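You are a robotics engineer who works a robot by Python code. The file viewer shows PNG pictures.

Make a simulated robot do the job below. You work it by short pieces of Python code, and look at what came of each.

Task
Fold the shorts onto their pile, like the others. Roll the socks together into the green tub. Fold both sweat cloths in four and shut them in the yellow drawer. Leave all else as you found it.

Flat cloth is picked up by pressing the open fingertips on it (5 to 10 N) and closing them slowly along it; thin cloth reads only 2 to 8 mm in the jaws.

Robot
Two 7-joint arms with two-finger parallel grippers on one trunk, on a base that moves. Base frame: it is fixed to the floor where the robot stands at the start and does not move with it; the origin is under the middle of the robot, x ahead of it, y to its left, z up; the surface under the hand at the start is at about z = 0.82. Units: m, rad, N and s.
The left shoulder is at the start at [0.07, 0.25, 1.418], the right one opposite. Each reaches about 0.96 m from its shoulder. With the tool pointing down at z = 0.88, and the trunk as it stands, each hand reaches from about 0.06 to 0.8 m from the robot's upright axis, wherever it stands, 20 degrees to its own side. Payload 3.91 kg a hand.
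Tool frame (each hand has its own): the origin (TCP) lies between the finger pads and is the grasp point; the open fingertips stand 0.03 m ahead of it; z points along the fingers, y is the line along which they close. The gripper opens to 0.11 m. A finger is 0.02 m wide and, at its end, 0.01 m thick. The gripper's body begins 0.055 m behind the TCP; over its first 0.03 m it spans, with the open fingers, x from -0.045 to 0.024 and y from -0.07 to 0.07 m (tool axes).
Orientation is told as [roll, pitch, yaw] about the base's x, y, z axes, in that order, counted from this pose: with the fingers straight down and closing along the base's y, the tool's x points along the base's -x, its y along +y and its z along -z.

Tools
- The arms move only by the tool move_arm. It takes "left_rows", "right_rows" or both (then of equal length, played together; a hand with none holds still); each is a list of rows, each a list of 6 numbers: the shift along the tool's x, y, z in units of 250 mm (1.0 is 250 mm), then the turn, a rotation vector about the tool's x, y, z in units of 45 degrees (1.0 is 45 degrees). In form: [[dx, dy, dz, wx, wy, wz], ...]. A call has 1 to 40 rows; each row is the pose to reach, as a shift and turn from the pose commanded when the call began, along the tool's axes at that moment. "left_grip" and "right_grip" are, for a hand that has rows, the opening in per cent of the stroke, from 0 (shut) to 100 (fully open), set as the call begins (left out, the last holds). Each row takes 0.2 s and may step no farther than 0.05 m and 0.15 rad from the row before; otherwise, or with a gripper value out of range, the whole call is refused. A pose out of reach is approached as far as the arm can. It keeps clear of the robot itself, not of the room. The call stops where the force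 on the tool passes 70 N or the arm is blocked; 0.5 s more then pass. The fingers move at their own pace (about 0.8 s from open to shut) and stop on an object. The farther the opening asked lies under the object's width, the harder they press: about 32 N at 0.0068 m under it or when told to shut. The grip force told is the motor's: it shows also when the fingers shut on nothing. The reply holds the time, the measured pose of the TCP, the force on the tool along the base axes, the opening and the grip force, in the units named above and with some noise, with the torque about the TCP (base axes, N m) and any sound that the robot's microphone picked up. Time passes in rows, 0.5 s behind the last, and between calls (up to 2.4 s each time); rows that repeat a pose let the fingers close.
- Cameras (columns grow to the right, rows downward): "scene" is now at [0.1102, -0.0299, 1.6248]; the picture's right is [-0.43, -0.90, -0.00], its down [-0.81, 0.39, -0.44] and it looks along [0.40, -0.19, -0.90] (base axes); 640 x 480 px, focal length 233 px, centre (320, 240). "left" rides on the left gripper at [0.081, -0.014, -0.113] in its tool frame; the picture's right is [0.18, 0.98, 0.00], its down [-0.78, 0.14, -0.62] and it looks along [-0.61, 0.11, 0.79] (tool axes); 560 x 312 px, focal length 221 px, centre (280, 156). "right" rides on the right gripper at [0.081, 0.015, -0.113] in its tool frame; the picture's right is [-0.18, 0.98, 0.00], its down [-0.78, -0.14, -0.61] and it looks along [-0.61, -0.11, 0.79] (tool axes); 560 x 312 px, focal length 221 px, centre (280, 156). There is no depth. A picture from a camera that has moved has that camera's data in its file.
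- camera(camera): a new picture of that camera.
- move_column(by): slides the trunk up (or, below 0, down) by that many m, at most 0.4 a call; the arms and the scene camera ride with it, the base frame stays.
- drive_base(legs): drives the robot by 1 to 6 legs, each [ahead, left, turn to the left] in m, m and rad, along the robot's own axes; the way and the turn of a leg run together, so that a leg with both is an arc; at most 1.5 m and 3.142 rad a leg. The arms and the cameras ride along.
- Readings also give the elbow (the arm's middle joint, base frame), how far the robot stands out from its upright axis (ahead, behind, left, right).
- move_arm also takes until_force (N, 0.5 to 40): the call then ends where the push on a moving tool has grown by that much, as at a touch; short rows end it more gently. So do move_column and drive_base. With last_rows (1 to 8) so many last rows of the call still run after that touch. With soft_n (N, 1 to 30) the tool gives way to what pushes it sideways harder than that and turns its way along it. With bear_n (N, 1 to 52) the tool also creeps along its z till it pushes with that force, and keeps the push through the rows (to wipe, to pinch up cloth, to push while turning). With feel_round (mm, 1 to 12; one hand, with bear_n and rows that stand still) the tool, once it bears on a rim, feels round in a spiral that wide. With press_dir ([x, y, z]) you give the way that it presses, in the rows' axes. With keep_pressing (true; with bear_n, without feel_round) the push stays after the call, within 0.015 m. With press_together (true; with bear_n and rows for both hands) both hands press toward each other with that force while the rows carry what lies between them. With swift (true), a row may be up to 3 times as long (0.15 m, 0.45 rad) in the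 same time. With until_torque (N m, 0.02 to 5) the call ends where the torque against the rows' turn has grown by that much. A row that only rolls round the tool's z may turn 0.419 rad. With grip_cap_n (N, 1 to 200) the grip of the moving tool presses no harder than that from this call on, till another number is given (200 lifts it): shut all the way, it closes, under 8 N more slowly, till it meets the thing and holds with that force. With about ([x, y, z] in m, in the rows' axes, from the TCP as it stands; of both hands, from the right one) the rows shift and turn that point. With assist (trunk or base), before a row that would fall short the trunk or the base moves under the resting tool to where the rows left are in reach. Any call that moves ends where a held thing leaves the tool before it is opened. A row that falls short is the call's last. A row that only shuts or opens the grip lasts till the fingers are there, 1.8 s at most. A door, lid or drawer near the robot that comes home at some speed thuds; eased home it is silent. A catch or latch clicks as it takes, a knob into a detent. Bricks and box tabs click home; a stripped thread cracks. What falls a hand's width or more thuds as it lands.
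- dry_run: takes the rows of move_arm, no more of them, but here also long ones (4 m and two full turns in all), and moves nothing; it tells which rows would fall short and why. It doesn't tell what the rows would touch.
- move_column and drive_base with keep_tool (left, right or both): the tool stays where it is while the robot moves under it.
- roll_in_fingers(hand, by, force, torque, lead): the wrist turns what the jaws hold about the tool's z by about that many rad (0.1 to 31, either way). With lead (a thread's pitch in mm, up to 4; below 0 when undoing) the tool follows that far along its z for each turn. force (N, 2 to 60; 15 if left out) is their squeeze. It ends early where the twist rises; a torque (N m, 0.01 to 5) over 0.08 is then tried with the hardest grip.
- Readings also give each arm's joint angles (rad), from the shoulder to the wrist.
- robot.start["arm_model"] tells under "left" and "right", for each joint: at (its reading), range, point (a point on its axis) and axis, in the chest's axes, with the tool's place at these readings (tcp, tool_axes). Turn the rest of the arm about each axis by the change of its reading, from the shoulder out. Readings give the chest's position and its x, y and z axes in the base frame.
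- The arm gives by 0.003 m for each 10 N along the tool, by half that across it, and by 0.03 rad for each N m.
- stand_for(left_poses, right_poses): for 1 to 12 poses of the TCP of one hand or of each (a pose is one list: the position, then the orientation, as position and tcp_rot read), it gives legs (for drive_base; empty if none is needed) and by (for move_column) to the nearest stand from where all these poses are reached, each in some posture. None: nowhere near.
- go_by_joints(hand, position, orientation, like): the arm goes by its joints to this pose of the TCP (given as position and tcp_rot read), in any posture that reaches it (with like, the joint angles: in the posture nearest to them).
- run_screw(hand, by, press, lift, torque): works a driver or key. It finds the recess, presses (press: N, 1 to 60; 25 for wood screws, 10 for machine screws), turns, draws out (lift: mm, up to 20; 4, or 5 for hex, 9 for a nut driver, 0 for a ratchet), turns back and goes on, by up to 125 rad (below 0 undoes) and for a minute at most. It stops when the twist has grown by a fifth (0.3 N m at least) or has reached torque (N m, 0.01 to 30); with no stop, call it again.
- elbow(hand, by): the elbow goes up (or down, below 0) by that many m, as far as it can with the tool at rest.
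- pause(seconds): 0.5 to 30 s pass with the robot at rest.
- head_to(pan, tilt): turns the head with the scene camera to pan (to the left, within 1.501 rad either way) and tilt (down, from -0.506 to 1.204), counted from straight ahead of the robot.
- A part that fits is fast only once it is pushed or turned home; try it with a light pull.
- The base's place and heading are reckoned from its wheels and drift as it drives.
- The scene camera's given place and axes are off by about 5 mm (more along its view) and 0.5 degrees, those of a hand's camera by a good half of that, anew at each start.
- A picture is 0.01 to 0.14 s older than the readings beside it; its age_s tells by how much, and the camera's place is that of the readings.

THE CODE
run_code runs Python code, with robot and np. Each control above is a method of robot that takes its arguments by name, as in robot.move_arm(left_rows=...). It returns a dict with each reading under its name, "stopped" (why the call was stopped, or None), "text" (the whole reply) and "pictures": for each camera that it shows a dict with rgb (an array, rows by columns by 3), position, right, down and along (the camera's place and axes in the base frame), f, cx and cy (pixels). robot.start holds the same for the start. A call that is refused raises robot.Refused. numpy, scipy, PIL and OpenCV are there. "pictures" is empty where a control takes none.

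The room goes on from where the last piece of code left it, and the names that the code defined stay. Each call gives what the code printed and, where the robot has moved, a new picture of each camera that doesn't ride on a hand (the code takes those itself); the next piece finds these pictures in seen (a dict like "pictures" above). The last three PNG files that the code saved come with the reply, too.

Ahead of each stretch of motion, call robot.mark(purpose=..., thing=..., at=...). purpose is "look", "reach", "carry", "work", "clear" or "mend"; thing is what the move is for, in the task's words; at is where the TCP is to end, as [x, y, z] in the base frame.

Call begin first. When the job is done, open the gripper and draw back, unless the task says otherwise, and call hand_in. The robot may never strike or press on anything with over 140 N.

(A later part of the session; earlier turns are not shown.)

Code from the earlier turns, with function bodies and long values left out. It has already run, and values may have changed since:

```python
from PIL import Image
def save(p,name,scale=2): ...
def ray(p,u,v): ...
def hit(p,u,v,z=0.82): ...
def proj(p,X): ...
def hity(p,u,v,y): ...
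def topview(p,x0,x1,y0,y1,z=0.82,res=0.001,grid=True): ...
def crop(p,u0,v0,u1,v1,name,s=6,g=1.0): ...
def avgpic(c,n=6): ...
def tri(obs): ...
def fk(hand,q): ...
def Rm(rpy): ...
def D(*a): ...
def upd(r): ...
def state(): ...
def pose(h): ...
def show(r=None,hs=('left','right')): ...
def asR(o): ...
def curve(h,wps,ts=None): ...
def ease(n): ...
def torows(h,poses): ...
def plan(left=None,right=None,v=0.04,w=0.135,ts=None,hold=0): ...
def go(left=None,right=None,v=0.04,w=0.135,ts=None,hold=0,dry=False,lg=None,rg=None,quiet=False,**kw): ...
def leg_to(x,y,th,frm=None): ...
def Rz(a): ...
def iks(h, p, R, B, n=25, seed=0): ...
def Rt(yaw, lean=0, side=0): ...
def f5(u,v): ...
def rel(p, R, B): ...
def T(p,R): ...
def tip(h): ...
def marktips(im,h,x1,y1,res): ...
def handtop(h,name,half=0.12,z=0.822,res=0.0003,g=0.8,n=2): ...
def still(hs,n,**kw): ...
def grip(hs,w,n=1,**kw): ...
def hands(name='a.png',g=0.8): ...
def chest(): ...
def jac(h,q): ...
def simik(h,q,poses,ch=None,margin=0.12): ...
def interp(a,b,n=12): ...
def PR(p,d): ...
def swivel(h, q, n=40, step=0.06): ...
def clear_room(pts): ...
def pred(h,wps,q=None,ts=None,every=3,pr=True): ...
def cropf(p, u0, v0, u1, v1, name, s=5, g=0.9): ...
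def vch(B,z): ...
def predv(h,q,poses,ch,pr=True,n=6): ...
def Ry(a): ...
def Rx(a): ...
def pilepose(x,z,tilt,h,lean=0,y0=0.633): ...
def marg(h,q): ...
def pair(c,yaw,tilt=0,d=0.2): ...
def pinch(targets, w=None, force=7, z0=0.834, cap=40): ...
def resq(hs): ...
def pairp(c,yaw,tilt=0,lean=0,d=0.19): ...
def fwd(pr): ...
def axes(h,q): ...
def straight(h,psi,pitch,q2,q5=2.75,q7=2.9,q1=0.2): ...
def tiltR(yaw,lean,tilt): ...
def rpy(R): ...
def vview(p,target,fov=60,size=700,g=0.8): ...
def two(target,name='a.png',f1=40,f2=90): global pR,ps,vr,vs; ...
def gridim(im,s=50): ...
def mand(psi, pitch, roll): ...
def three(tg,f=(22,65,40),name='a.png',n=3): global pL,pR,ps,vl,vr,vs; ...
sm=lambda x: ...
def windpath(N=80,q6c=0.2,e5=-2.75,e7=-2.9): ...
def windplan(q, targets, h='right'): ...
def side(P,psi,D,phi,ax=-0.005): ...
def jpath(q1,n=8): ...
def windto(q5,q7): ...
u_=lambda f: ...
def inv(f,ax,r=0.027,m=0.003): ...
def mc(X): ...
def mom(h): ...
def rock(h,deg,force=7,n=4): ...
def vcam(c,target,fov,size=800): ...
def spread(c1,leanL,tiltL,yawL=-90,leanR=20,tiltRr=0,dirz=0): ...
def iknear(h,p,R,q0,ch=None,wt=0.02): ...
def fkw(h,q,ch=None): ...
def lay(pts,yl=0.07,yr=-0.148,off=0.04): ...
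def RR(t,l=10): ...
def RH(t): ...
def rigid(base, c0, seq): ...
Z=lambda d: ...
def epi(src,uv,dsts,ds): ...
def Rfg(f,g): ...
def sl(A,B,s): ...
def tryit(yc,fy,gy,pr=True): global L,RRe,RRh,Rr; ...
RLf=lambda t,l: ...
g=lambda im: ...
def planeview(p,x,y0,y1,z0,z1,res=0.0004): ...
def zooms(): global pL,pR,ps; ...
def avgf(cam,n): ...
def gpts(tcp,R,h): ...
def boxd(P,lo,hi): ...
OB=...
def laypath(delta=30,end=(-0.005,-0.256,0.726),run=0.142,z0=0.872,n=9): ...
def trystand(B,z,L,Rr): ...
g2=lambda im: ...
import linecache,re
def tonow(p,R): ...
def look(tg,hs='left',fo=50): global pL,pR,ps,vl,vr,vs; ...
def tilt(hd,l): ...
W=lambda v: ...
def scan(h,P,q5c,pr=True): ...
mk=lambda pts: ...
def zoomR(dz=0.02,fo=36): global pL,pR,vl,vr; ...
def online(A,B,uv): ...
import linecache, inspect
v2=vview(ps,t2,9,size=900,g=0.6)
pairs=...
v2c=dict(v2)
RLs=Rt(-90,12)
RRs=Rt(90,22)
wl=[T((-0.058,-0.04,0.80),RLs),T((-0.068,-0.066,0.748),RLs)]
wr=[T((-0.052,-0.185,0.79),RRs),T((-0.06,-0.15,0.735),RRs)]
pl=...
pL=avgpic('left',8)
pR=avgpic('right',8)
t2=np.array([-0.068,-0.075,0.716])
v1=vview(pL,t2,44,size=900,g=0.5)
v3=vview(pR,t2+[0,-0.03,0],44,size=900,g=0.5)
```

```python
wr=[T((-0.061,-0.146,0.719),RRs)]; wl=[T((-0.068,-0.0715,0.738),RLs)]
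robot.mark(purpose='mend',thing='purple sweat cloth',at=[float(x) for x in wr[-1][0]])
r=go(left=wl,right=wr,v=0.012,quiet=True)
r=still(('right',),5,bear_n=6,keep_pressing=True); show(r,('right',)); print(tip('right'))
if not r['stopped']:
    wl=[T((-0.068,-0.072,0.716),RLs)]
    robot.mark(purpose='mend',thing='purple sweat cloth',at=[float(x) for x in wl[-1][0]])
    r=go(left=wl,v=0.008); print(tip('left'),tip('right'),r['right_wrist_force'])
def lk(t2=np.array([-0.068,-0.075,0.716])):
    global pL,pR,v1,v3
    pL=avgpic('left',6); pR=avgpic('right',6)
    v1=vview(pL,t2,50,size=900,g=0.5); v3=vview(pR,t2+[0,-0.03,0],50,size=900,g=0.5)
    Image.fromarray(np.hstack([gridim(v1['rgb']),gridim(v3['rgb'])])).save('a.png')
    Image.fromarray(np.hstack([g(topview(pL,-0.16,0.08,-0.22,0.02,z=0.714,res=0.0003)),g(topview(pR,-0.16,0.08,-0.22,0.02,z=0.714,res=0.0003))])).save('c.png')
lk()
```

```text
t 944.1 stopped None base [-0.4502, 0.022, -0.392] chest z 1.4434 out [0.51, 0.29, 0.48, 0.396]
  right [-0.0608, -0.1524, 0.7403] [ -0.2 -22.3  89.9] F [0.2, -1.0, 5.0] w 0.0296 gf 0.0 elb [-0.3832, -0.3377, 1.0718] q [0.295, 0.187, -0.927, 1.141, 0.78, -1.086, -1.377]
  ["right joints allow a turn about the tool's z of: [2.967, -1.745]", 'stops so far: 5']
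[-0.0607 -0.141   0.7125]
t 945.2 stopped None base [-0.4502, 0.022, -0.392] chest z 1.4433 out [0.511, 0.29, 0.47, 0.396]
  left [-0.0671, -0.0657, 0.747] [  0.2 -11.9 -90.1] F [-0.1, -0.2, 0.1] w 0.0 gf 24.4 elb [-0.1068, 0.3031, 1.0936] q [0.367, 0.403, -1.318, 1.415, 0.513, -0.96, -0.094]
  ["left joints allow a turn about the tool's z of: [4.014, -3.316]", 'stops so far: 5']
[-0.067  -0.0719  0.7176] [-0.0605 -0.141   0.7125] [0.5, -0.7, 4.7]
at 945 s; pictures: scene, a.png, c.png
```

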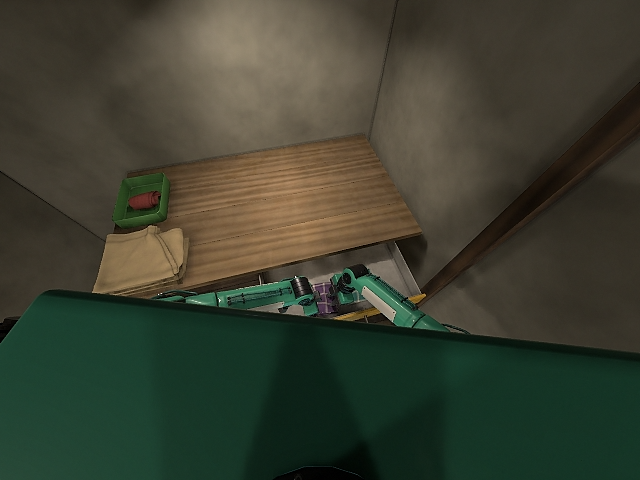

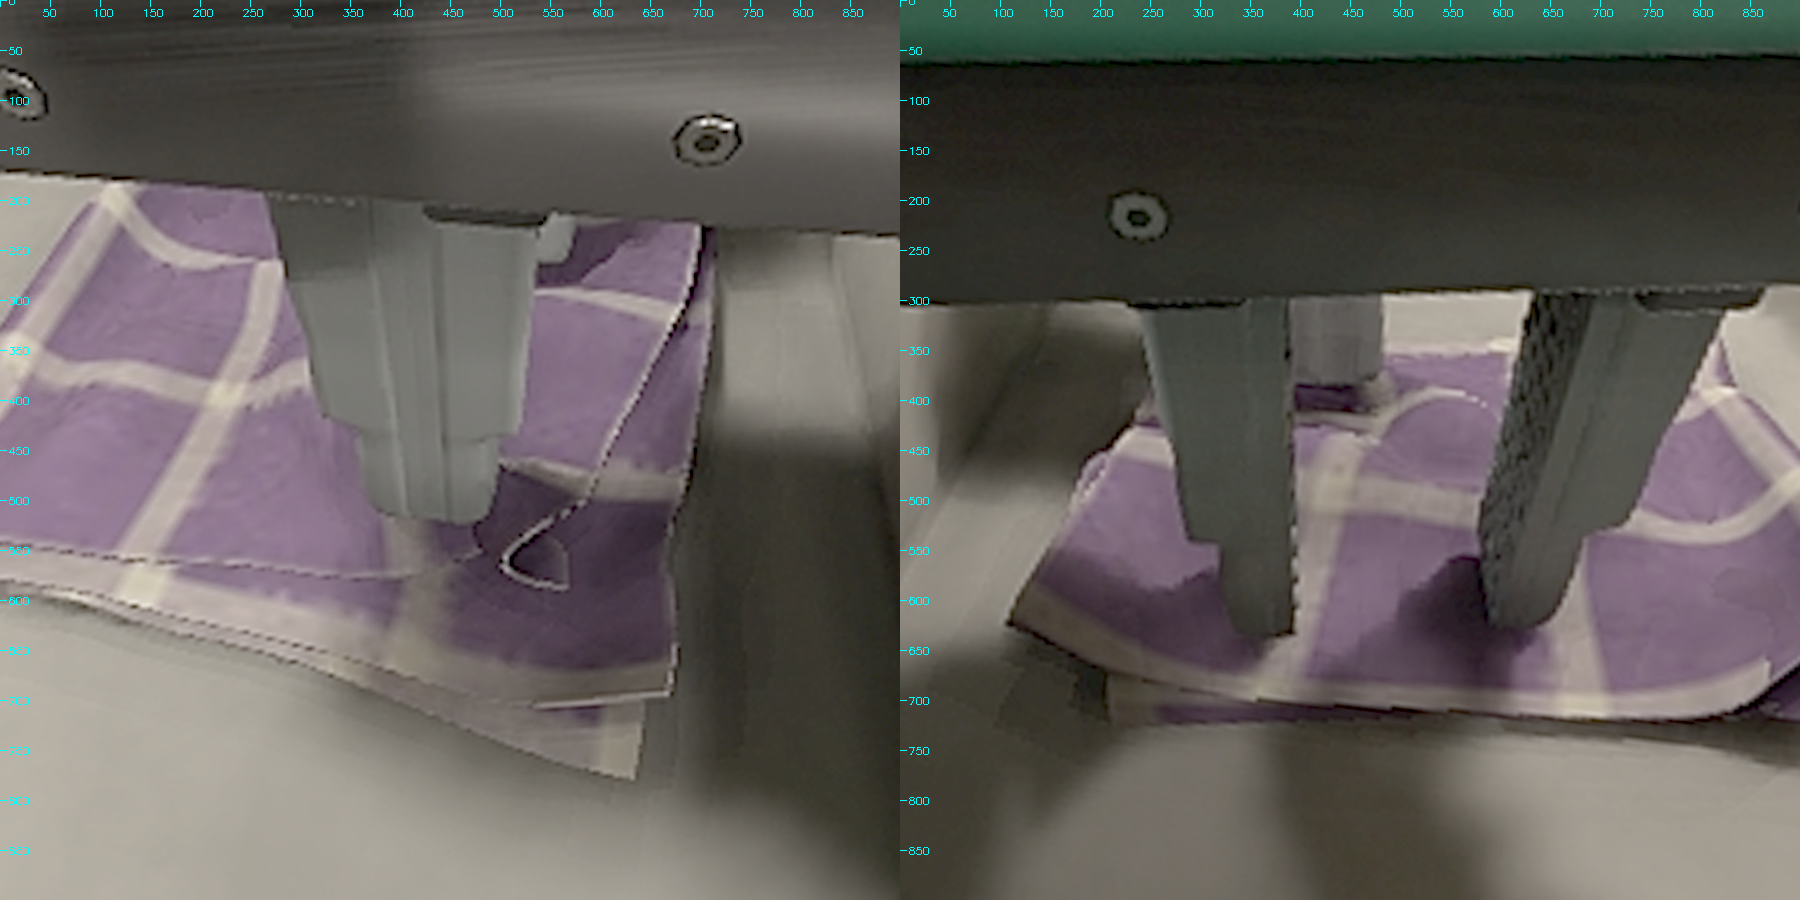

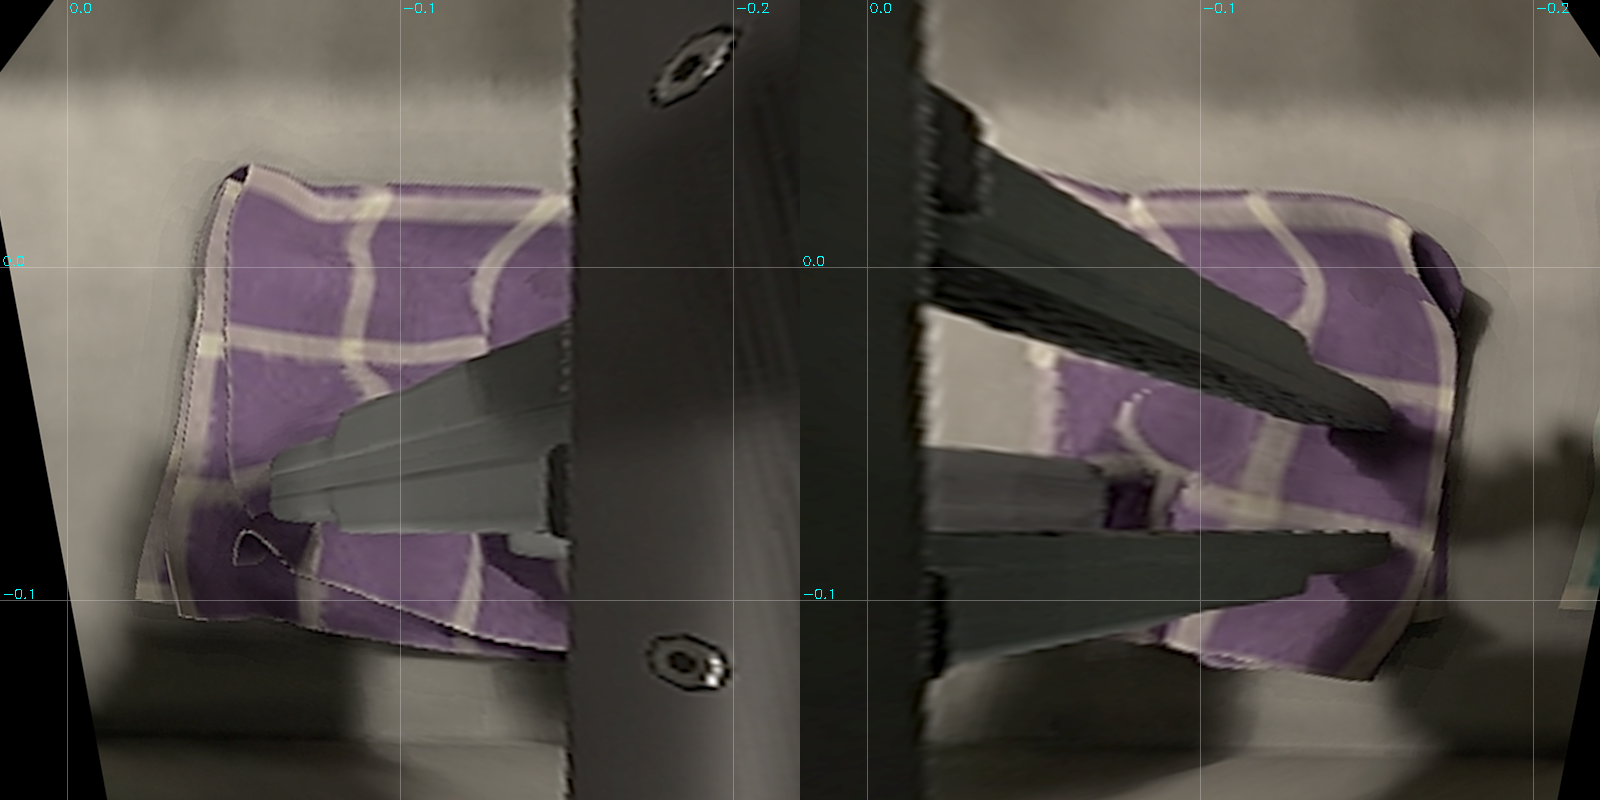

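```python
pL=avgpic('left',16); ps=avgpic('scene',10); pR=avgpic('right',10)
t2=np.array([-0.085,-0.062,0.715])
v1=vview(pL,t2,22,size=900,g=0.42); v2=vview(ps,t2,10,size=900,g=0.55); v3=vview(pR,t2,22,size=900,g=0.45)
Image.fromarray(np.hstack([gridim(v1['rgb']),gridim(v2['rgb'])])).save('a.png')
Image.fromarray(gridim(v3['rgb'])).save('b.png')
print(pL['position'])
```

```text
[-0.0812  0.0356  0.8409]
at 945 s; pictures: a.png, b.png
```

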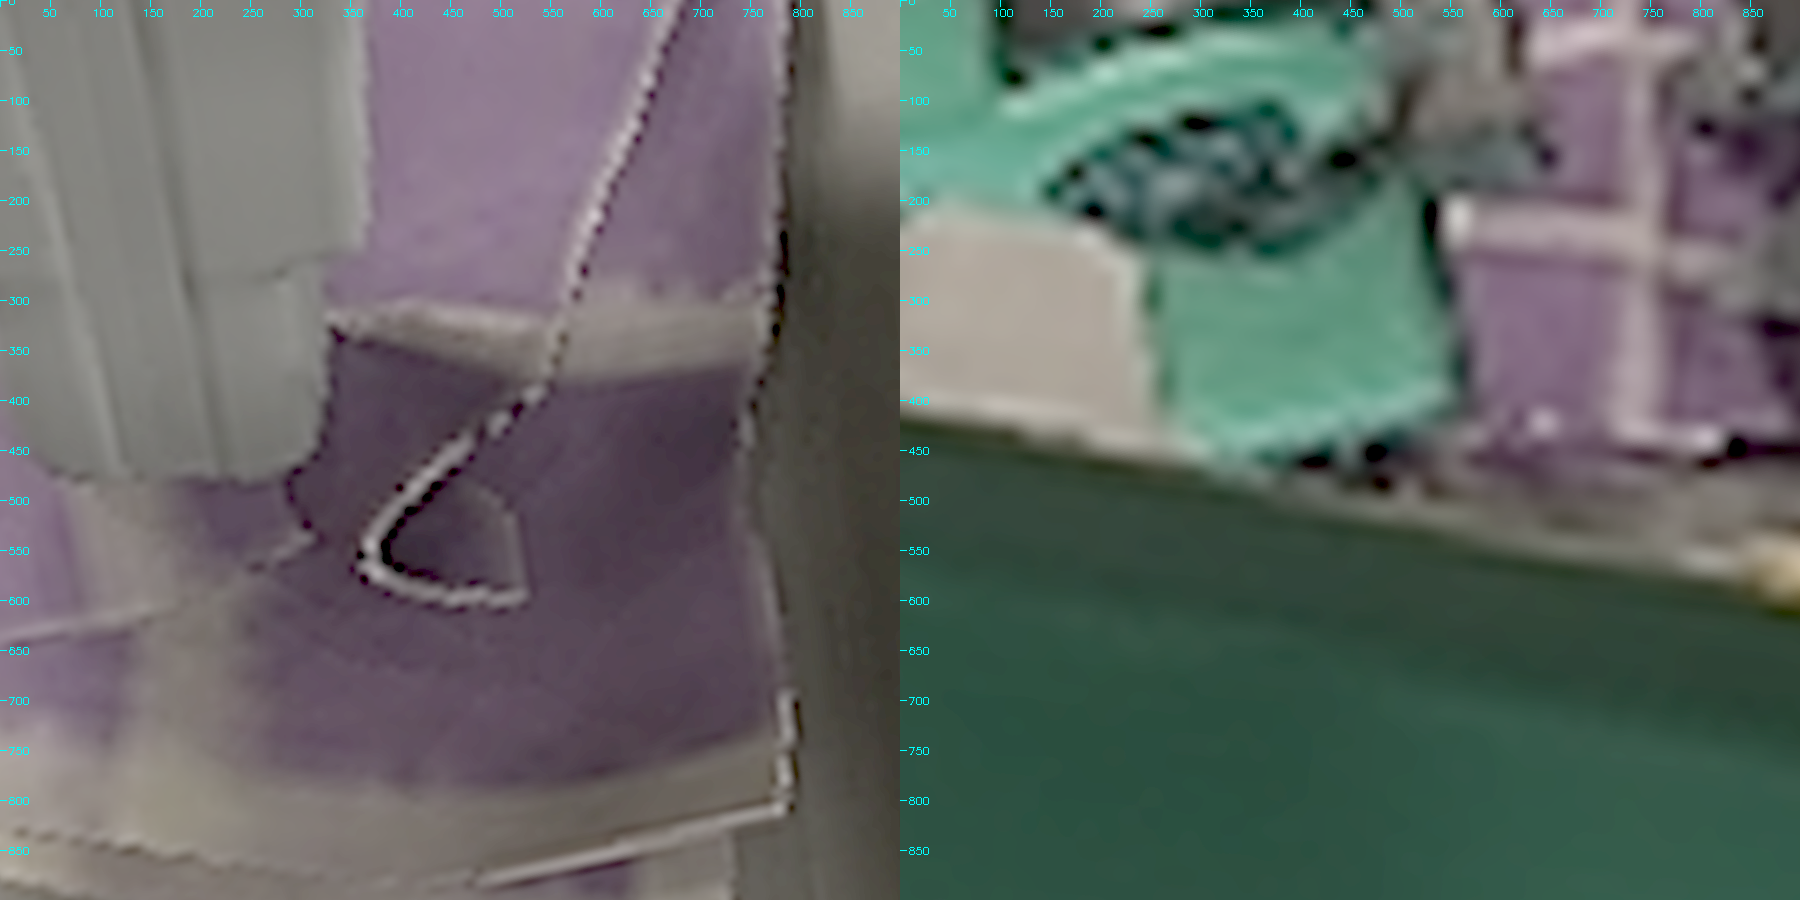

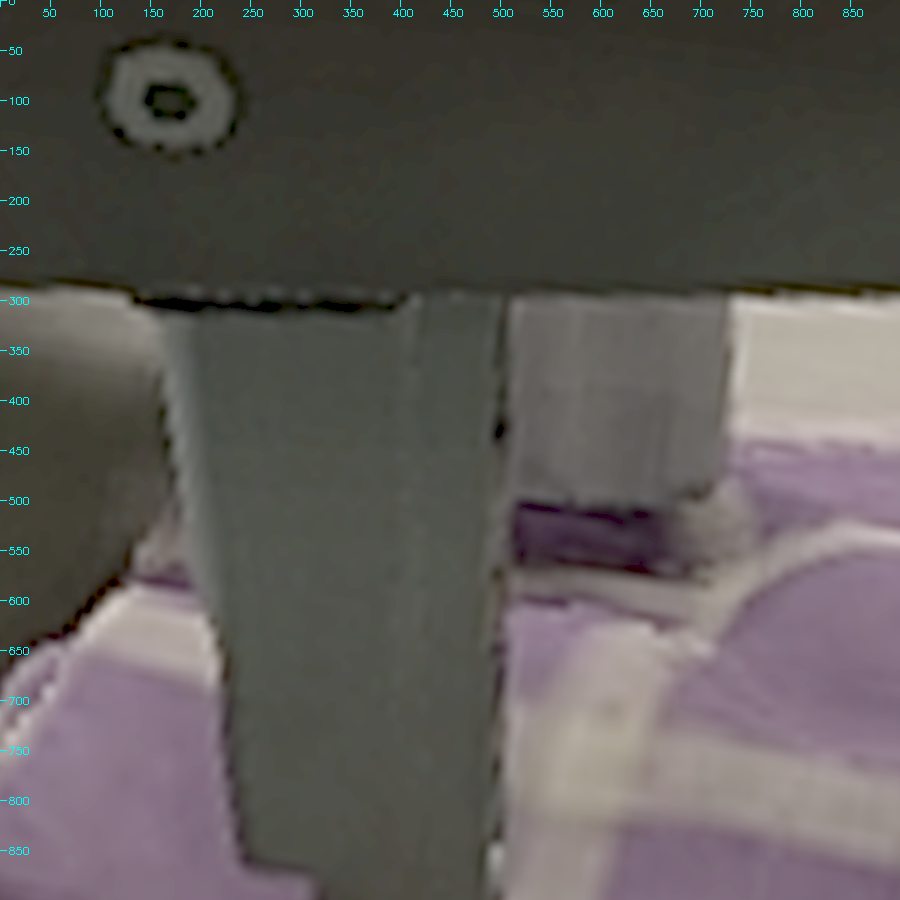

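```python
p0,R0_=pose('left')
d=np.array([-0.004,0.020,0.0])
robot.mark(purpose='mend',thing='purple sweat cloth',at=[float(x) for x in p0+d+[0,0,-0.006]])
dl=RLs.T@d/0.25
fr=[0,0,0,0,0.12,0.3,0.5,0.7,0.88,1.0]
rows=[[float(f*dl[0]),float(f*dl[1]),float(f*dl[2]),0,0,0] for f in fr]
pdn=RLs.T@np.array([0,0,-1.0])
r=upd(robot.move_arm(left_rows=rows,bear_n=2.5,press_dir=[float(x) for x in pdn])); show(r,('left','right')); print(tip('left'),tip('right'))
lk()
```

```text
t 947.7 stopped None base [-0.4502, 0.022, -0.392] chest z 1.4434 out [0.51, 0.29, 0.484, 0.396]
  left [-0.0709, -0.0467, 0.7404] [  0.3 -11.9 -90.1] F [0.0, -1.9, 3.6] w 0.0 gf 25.0 elb [-0.1109, 0.322, 1.0925] q [0.346, 0.44, -1.316, 1.435, 0.504, -0.934, -0.096]
  right [-0.0608, -0.152, 0.7403] [ -0.2 -22.3  89.9] F [0.7, 0.0, 4.2] w 0.0296 gf 0.1 elb [-0.3841, -0.3382, 1.0721] q [0.295, 0.187, -0.927, 1.14, 0.782, -1.086, -1.377]
  ["left joints allow a turn about the tool's z of: [4.014, -3.491]", 'stops so far: 5']
[-0.0708 -0.0529  0.711 ] [-0.0607 -0.1406  0.7125]
at 948 s; pictures: scene, a.png, c.png
```

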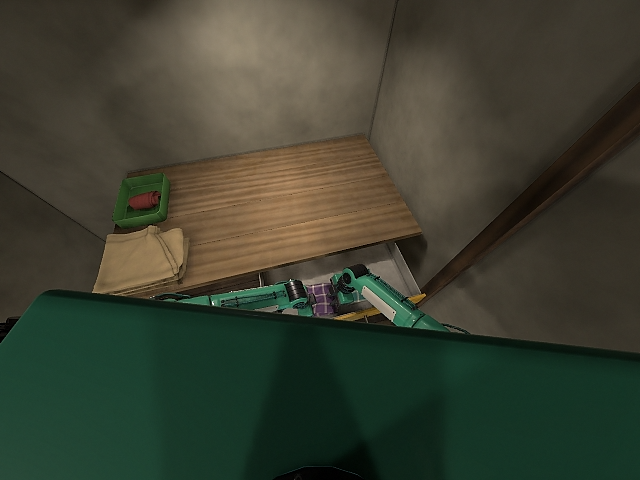

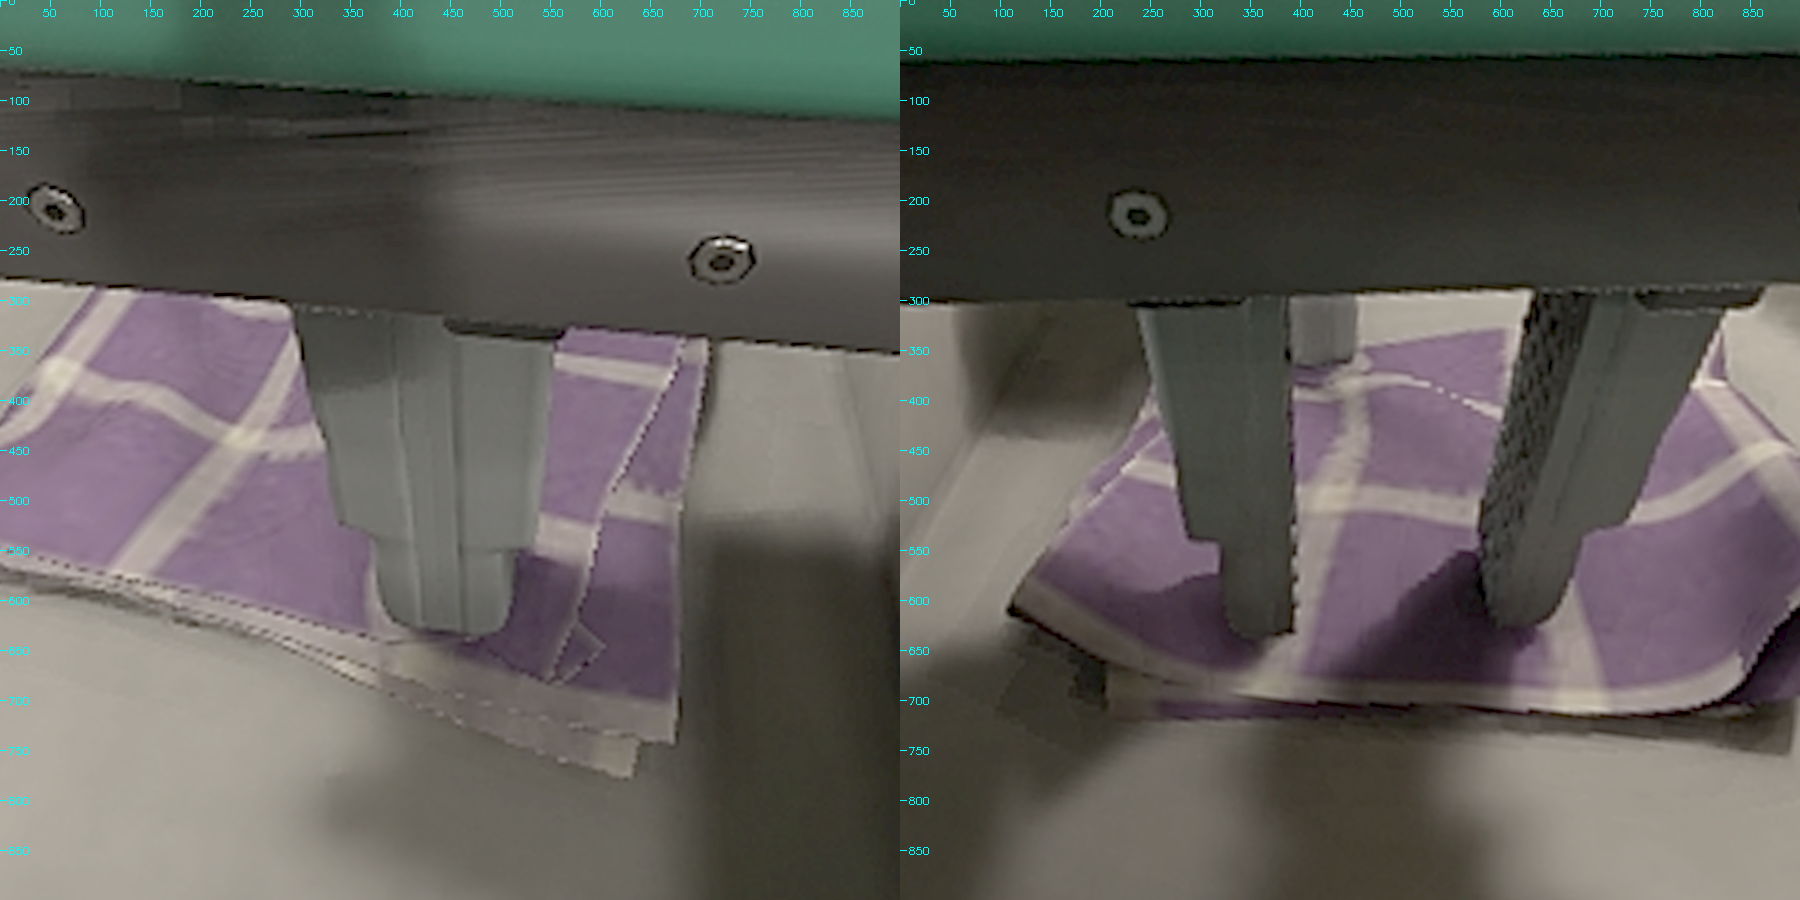

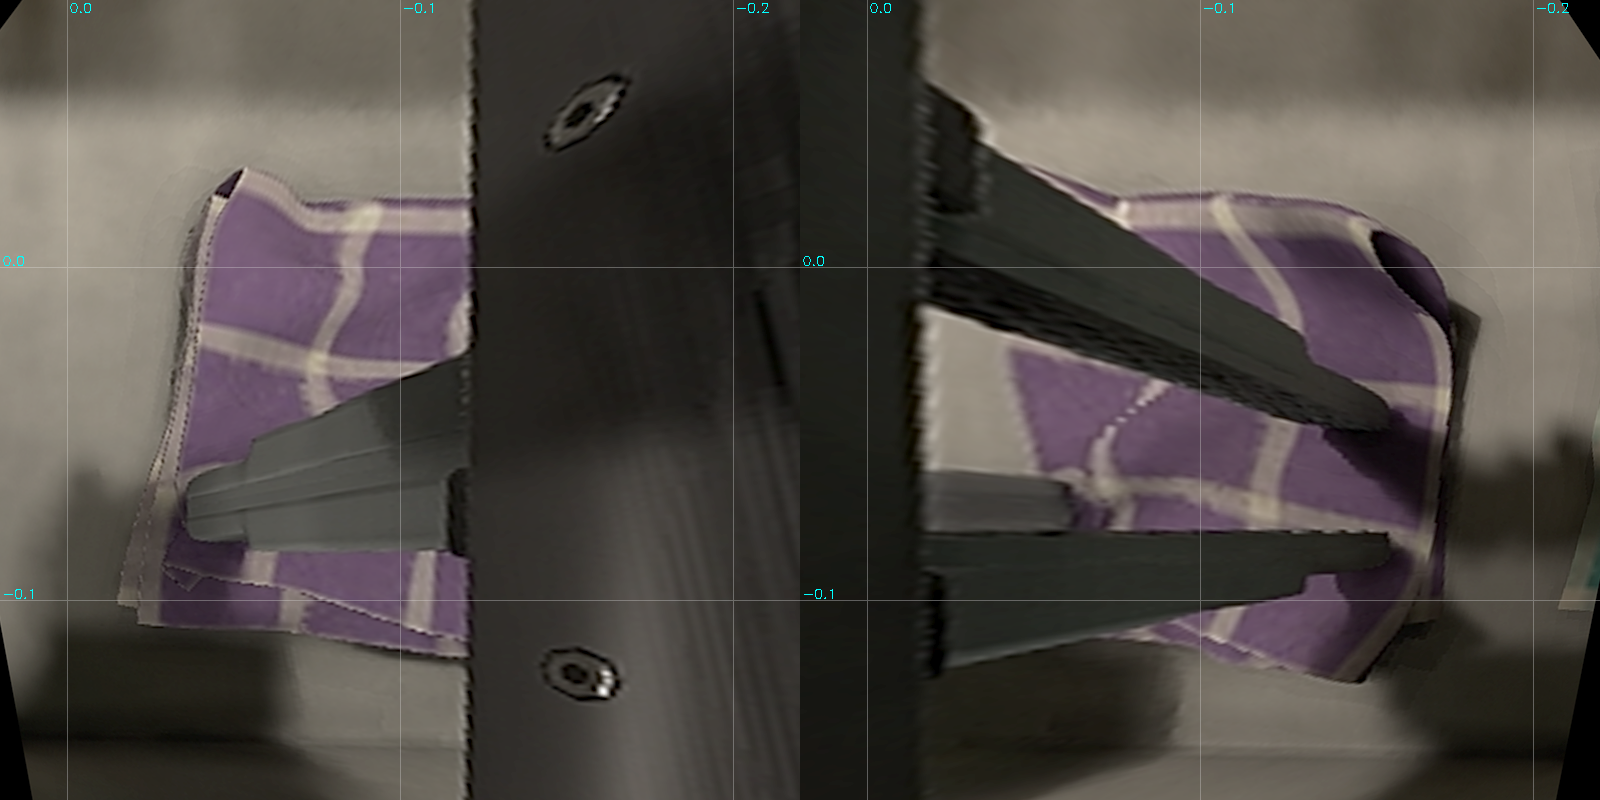

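```python
tl=tip('left'); tr=tip('right')
wl=[T(tl+[0,0,0.015],RLs),T(tl+[0.004,0.012,0.05],RLs),T((-0.045,0.015,0.83),Rt(-92,20))]
wr=[T(tr+[0,0,0.0005],RRs),T(tr+[0,-0.002,0.025],RRs),T((-0.06,-0.21,0.83),Rt(90,15))]
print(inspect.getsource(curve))
pl=plan(wl,wr,0.035,0.135,[0.3,0.55,1.0],0) if True else None
for i in range(len(pl['left'])): print((pl['left'][i][0]+0.03*pl['left'][i][1][:,2]).round(4),(pl['right'][i][0]+0.03*pl['right'][i][1][:,2]).round(4))
import re
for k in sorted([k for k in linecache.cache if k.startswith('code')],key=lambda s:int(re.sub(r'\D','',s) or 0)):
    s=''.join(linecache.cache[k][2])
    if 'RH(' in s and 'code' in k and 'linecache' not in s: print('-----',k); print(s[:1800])
```

```text
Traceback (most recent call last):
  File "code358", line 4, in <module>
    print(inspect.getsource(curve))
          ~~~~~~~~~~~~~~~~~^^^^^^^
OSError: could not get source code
at 948 s; pictures: none, as the robot has not moved
```

```python
try:
    pl=plan(wl,wr,0.035,0.135,[0.3,0.55,1.0],0)
except Exception as e:
    print('ts3',e); pl=plan(wl,wr,0.035,0.135,[0,0.3,0.55,1.0],0)
for i in range(len(pl['left'])): print((pl['left'][i][0]+0.03*pl['left'][i][1][:,2]).round(4),(pl['right'][i][0]+0.03*pl['right'][i][1][:,2]).round(4))
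import re
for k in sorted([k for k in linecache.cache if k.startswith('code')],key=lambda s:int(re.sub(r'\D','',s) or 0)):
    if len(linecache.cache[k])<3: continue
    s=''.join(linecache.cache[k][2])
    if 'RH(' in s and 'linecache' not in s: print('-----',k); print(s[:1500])
```

```text
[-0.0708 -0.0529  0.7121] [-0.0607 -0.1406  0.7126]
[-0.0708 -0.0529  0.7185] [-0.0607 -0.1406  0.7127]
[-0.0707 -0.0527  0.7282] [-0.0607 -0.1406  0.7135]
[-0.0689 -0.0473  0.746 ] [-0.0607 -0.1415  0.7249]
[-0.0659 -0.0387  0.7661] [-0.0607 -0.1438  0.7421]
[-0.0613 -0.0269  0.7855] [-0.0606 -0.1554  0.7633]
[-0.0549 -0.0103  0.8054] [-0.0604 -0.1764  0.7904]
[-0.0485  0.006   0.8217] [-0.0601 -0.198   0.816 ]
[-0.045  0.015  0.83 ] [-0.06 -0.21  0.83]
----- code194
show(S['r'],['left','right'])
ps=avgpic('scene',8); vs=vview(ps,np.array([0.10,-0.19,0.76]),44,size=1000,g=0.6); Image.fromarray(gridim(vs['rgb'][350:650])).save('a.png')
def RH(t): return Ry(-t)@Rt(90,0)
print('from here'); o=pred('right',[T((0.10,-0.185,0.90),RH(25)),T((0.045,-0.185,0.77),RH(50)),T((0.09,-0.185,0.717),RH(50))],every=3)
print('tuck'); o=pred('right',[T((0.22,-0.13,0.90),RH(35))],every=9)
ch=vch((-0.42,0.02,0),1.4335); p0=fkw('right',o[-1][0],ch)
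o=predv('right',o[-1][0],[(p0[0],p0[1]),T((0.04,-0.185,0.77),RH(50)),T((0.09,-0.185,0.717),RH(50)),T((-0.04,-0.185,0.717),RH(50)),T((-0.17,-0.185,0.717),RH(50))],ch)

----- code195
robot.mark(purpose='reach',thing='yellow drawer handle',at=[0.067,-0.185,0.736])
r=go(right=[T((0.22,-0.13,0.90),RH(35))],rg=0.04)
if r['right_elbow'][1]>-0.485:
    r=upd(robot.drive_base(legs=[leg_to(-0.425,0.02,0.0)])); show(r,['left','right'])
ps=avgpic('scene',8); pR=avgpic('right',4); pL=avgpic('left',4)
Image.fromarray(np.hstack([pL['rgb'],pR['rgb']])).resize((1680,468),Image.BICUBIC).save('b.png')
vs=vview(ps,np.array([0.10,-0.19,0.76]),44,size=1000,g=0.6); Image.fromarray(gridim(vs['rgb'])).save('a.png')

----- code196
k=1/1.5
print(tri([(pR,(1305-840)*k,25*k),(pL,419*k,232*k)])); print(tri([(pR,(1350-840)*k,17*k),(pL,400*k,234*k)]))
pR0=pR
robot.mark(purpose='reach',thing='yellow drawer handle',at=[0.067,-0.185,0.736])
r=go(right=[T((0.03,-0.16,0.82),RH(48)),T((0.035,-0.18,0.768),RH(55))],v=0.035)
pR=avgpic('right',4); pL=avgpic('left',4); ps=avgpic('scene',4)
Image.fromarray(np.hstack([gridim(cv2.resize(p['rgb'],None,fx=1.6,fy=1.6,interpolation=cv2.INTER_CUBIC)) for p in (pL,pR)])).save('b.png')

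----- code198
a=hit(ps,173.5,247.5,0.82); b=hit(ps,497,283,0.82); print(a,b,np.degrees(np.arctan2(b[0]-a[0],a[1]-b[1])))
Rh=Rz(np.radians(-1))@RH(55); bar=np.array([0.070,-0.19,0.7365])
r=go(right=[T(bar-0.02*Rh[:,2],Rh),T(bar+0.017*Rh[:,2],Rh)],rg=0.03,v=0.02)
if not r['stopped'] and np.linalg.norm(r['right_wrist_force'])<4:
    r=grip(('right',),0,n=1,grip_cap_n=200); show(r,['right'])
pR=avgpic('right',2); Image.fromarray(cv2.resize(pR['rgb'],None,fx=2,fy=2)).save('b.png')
at 948 s; pictures: none, as the robot has not moved
```

```python
robot.mark(purpose='clear',thing='purple sweat cloth',at=[float(x) for x in wl[-1][0]])
r=go(left=wl,right=wr,v=0.035,ts=[0.3,0.55,1.0],rg=0.04)
pL=avgpic('left',8); pR=avgpic('right',6); ps=avgpic('scene',8)
tg=np.array([-0.045,-0.10,0.712])
vl=vview(pL,tg,48,size=900,g=0.5); vs=vview(ps,tg+[0,-0.08,0],24,size=900,g=0.6)
Image.fromarray(np.hstack([gridim(vl['rgb']),gridim(vs['rgb'])])).save('a.png')
Image.fromarray(np.hstack([g(topview(pL,-0.16,0.08,-0.22,0.02,z=0.712,res=0.0003)),g(topview(pR,-0.16,0.08,-0.22,0.02,z=0.712,res=0.0003))])).save('c.png')
```

```text
t 950.5 stopped None base [-0.4502, 0.022, -0.392] chest z 1.4434 out [0.529, 0.29, 0.599, 0.466]
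  left [-0.0466, 0.0269, 0.8582] [ -0.5 -20.1 -91.5] F [0.0, 0.2, 0.1] w 0.0 gf 25.1 elb [-0.0869, 0.4383, 1.1653] q [0.34, 0.782, -1.237, 1.861, 0.653, -0.915, -0.152]
  right [-0.0582, -0.2157, 0.8564] [  0.1 -15.1  90.2] F [0.5, 0.0, 0.3] w 0.0395 gf 0.1 elb [-0.3984, -0.4059, 1.0905] q [0.339, 0.372, -0.904, 1.541, 0.74, -1.375, -1.187]
  ["left joints allow a turn about the tool's z of: [4.014, -4.189]", "right joints allow a turn about the tool's z of: [2.967, -2.094]", 'stops so far: 5']
at 951 s; pictures: scene, a.png, c.png
```

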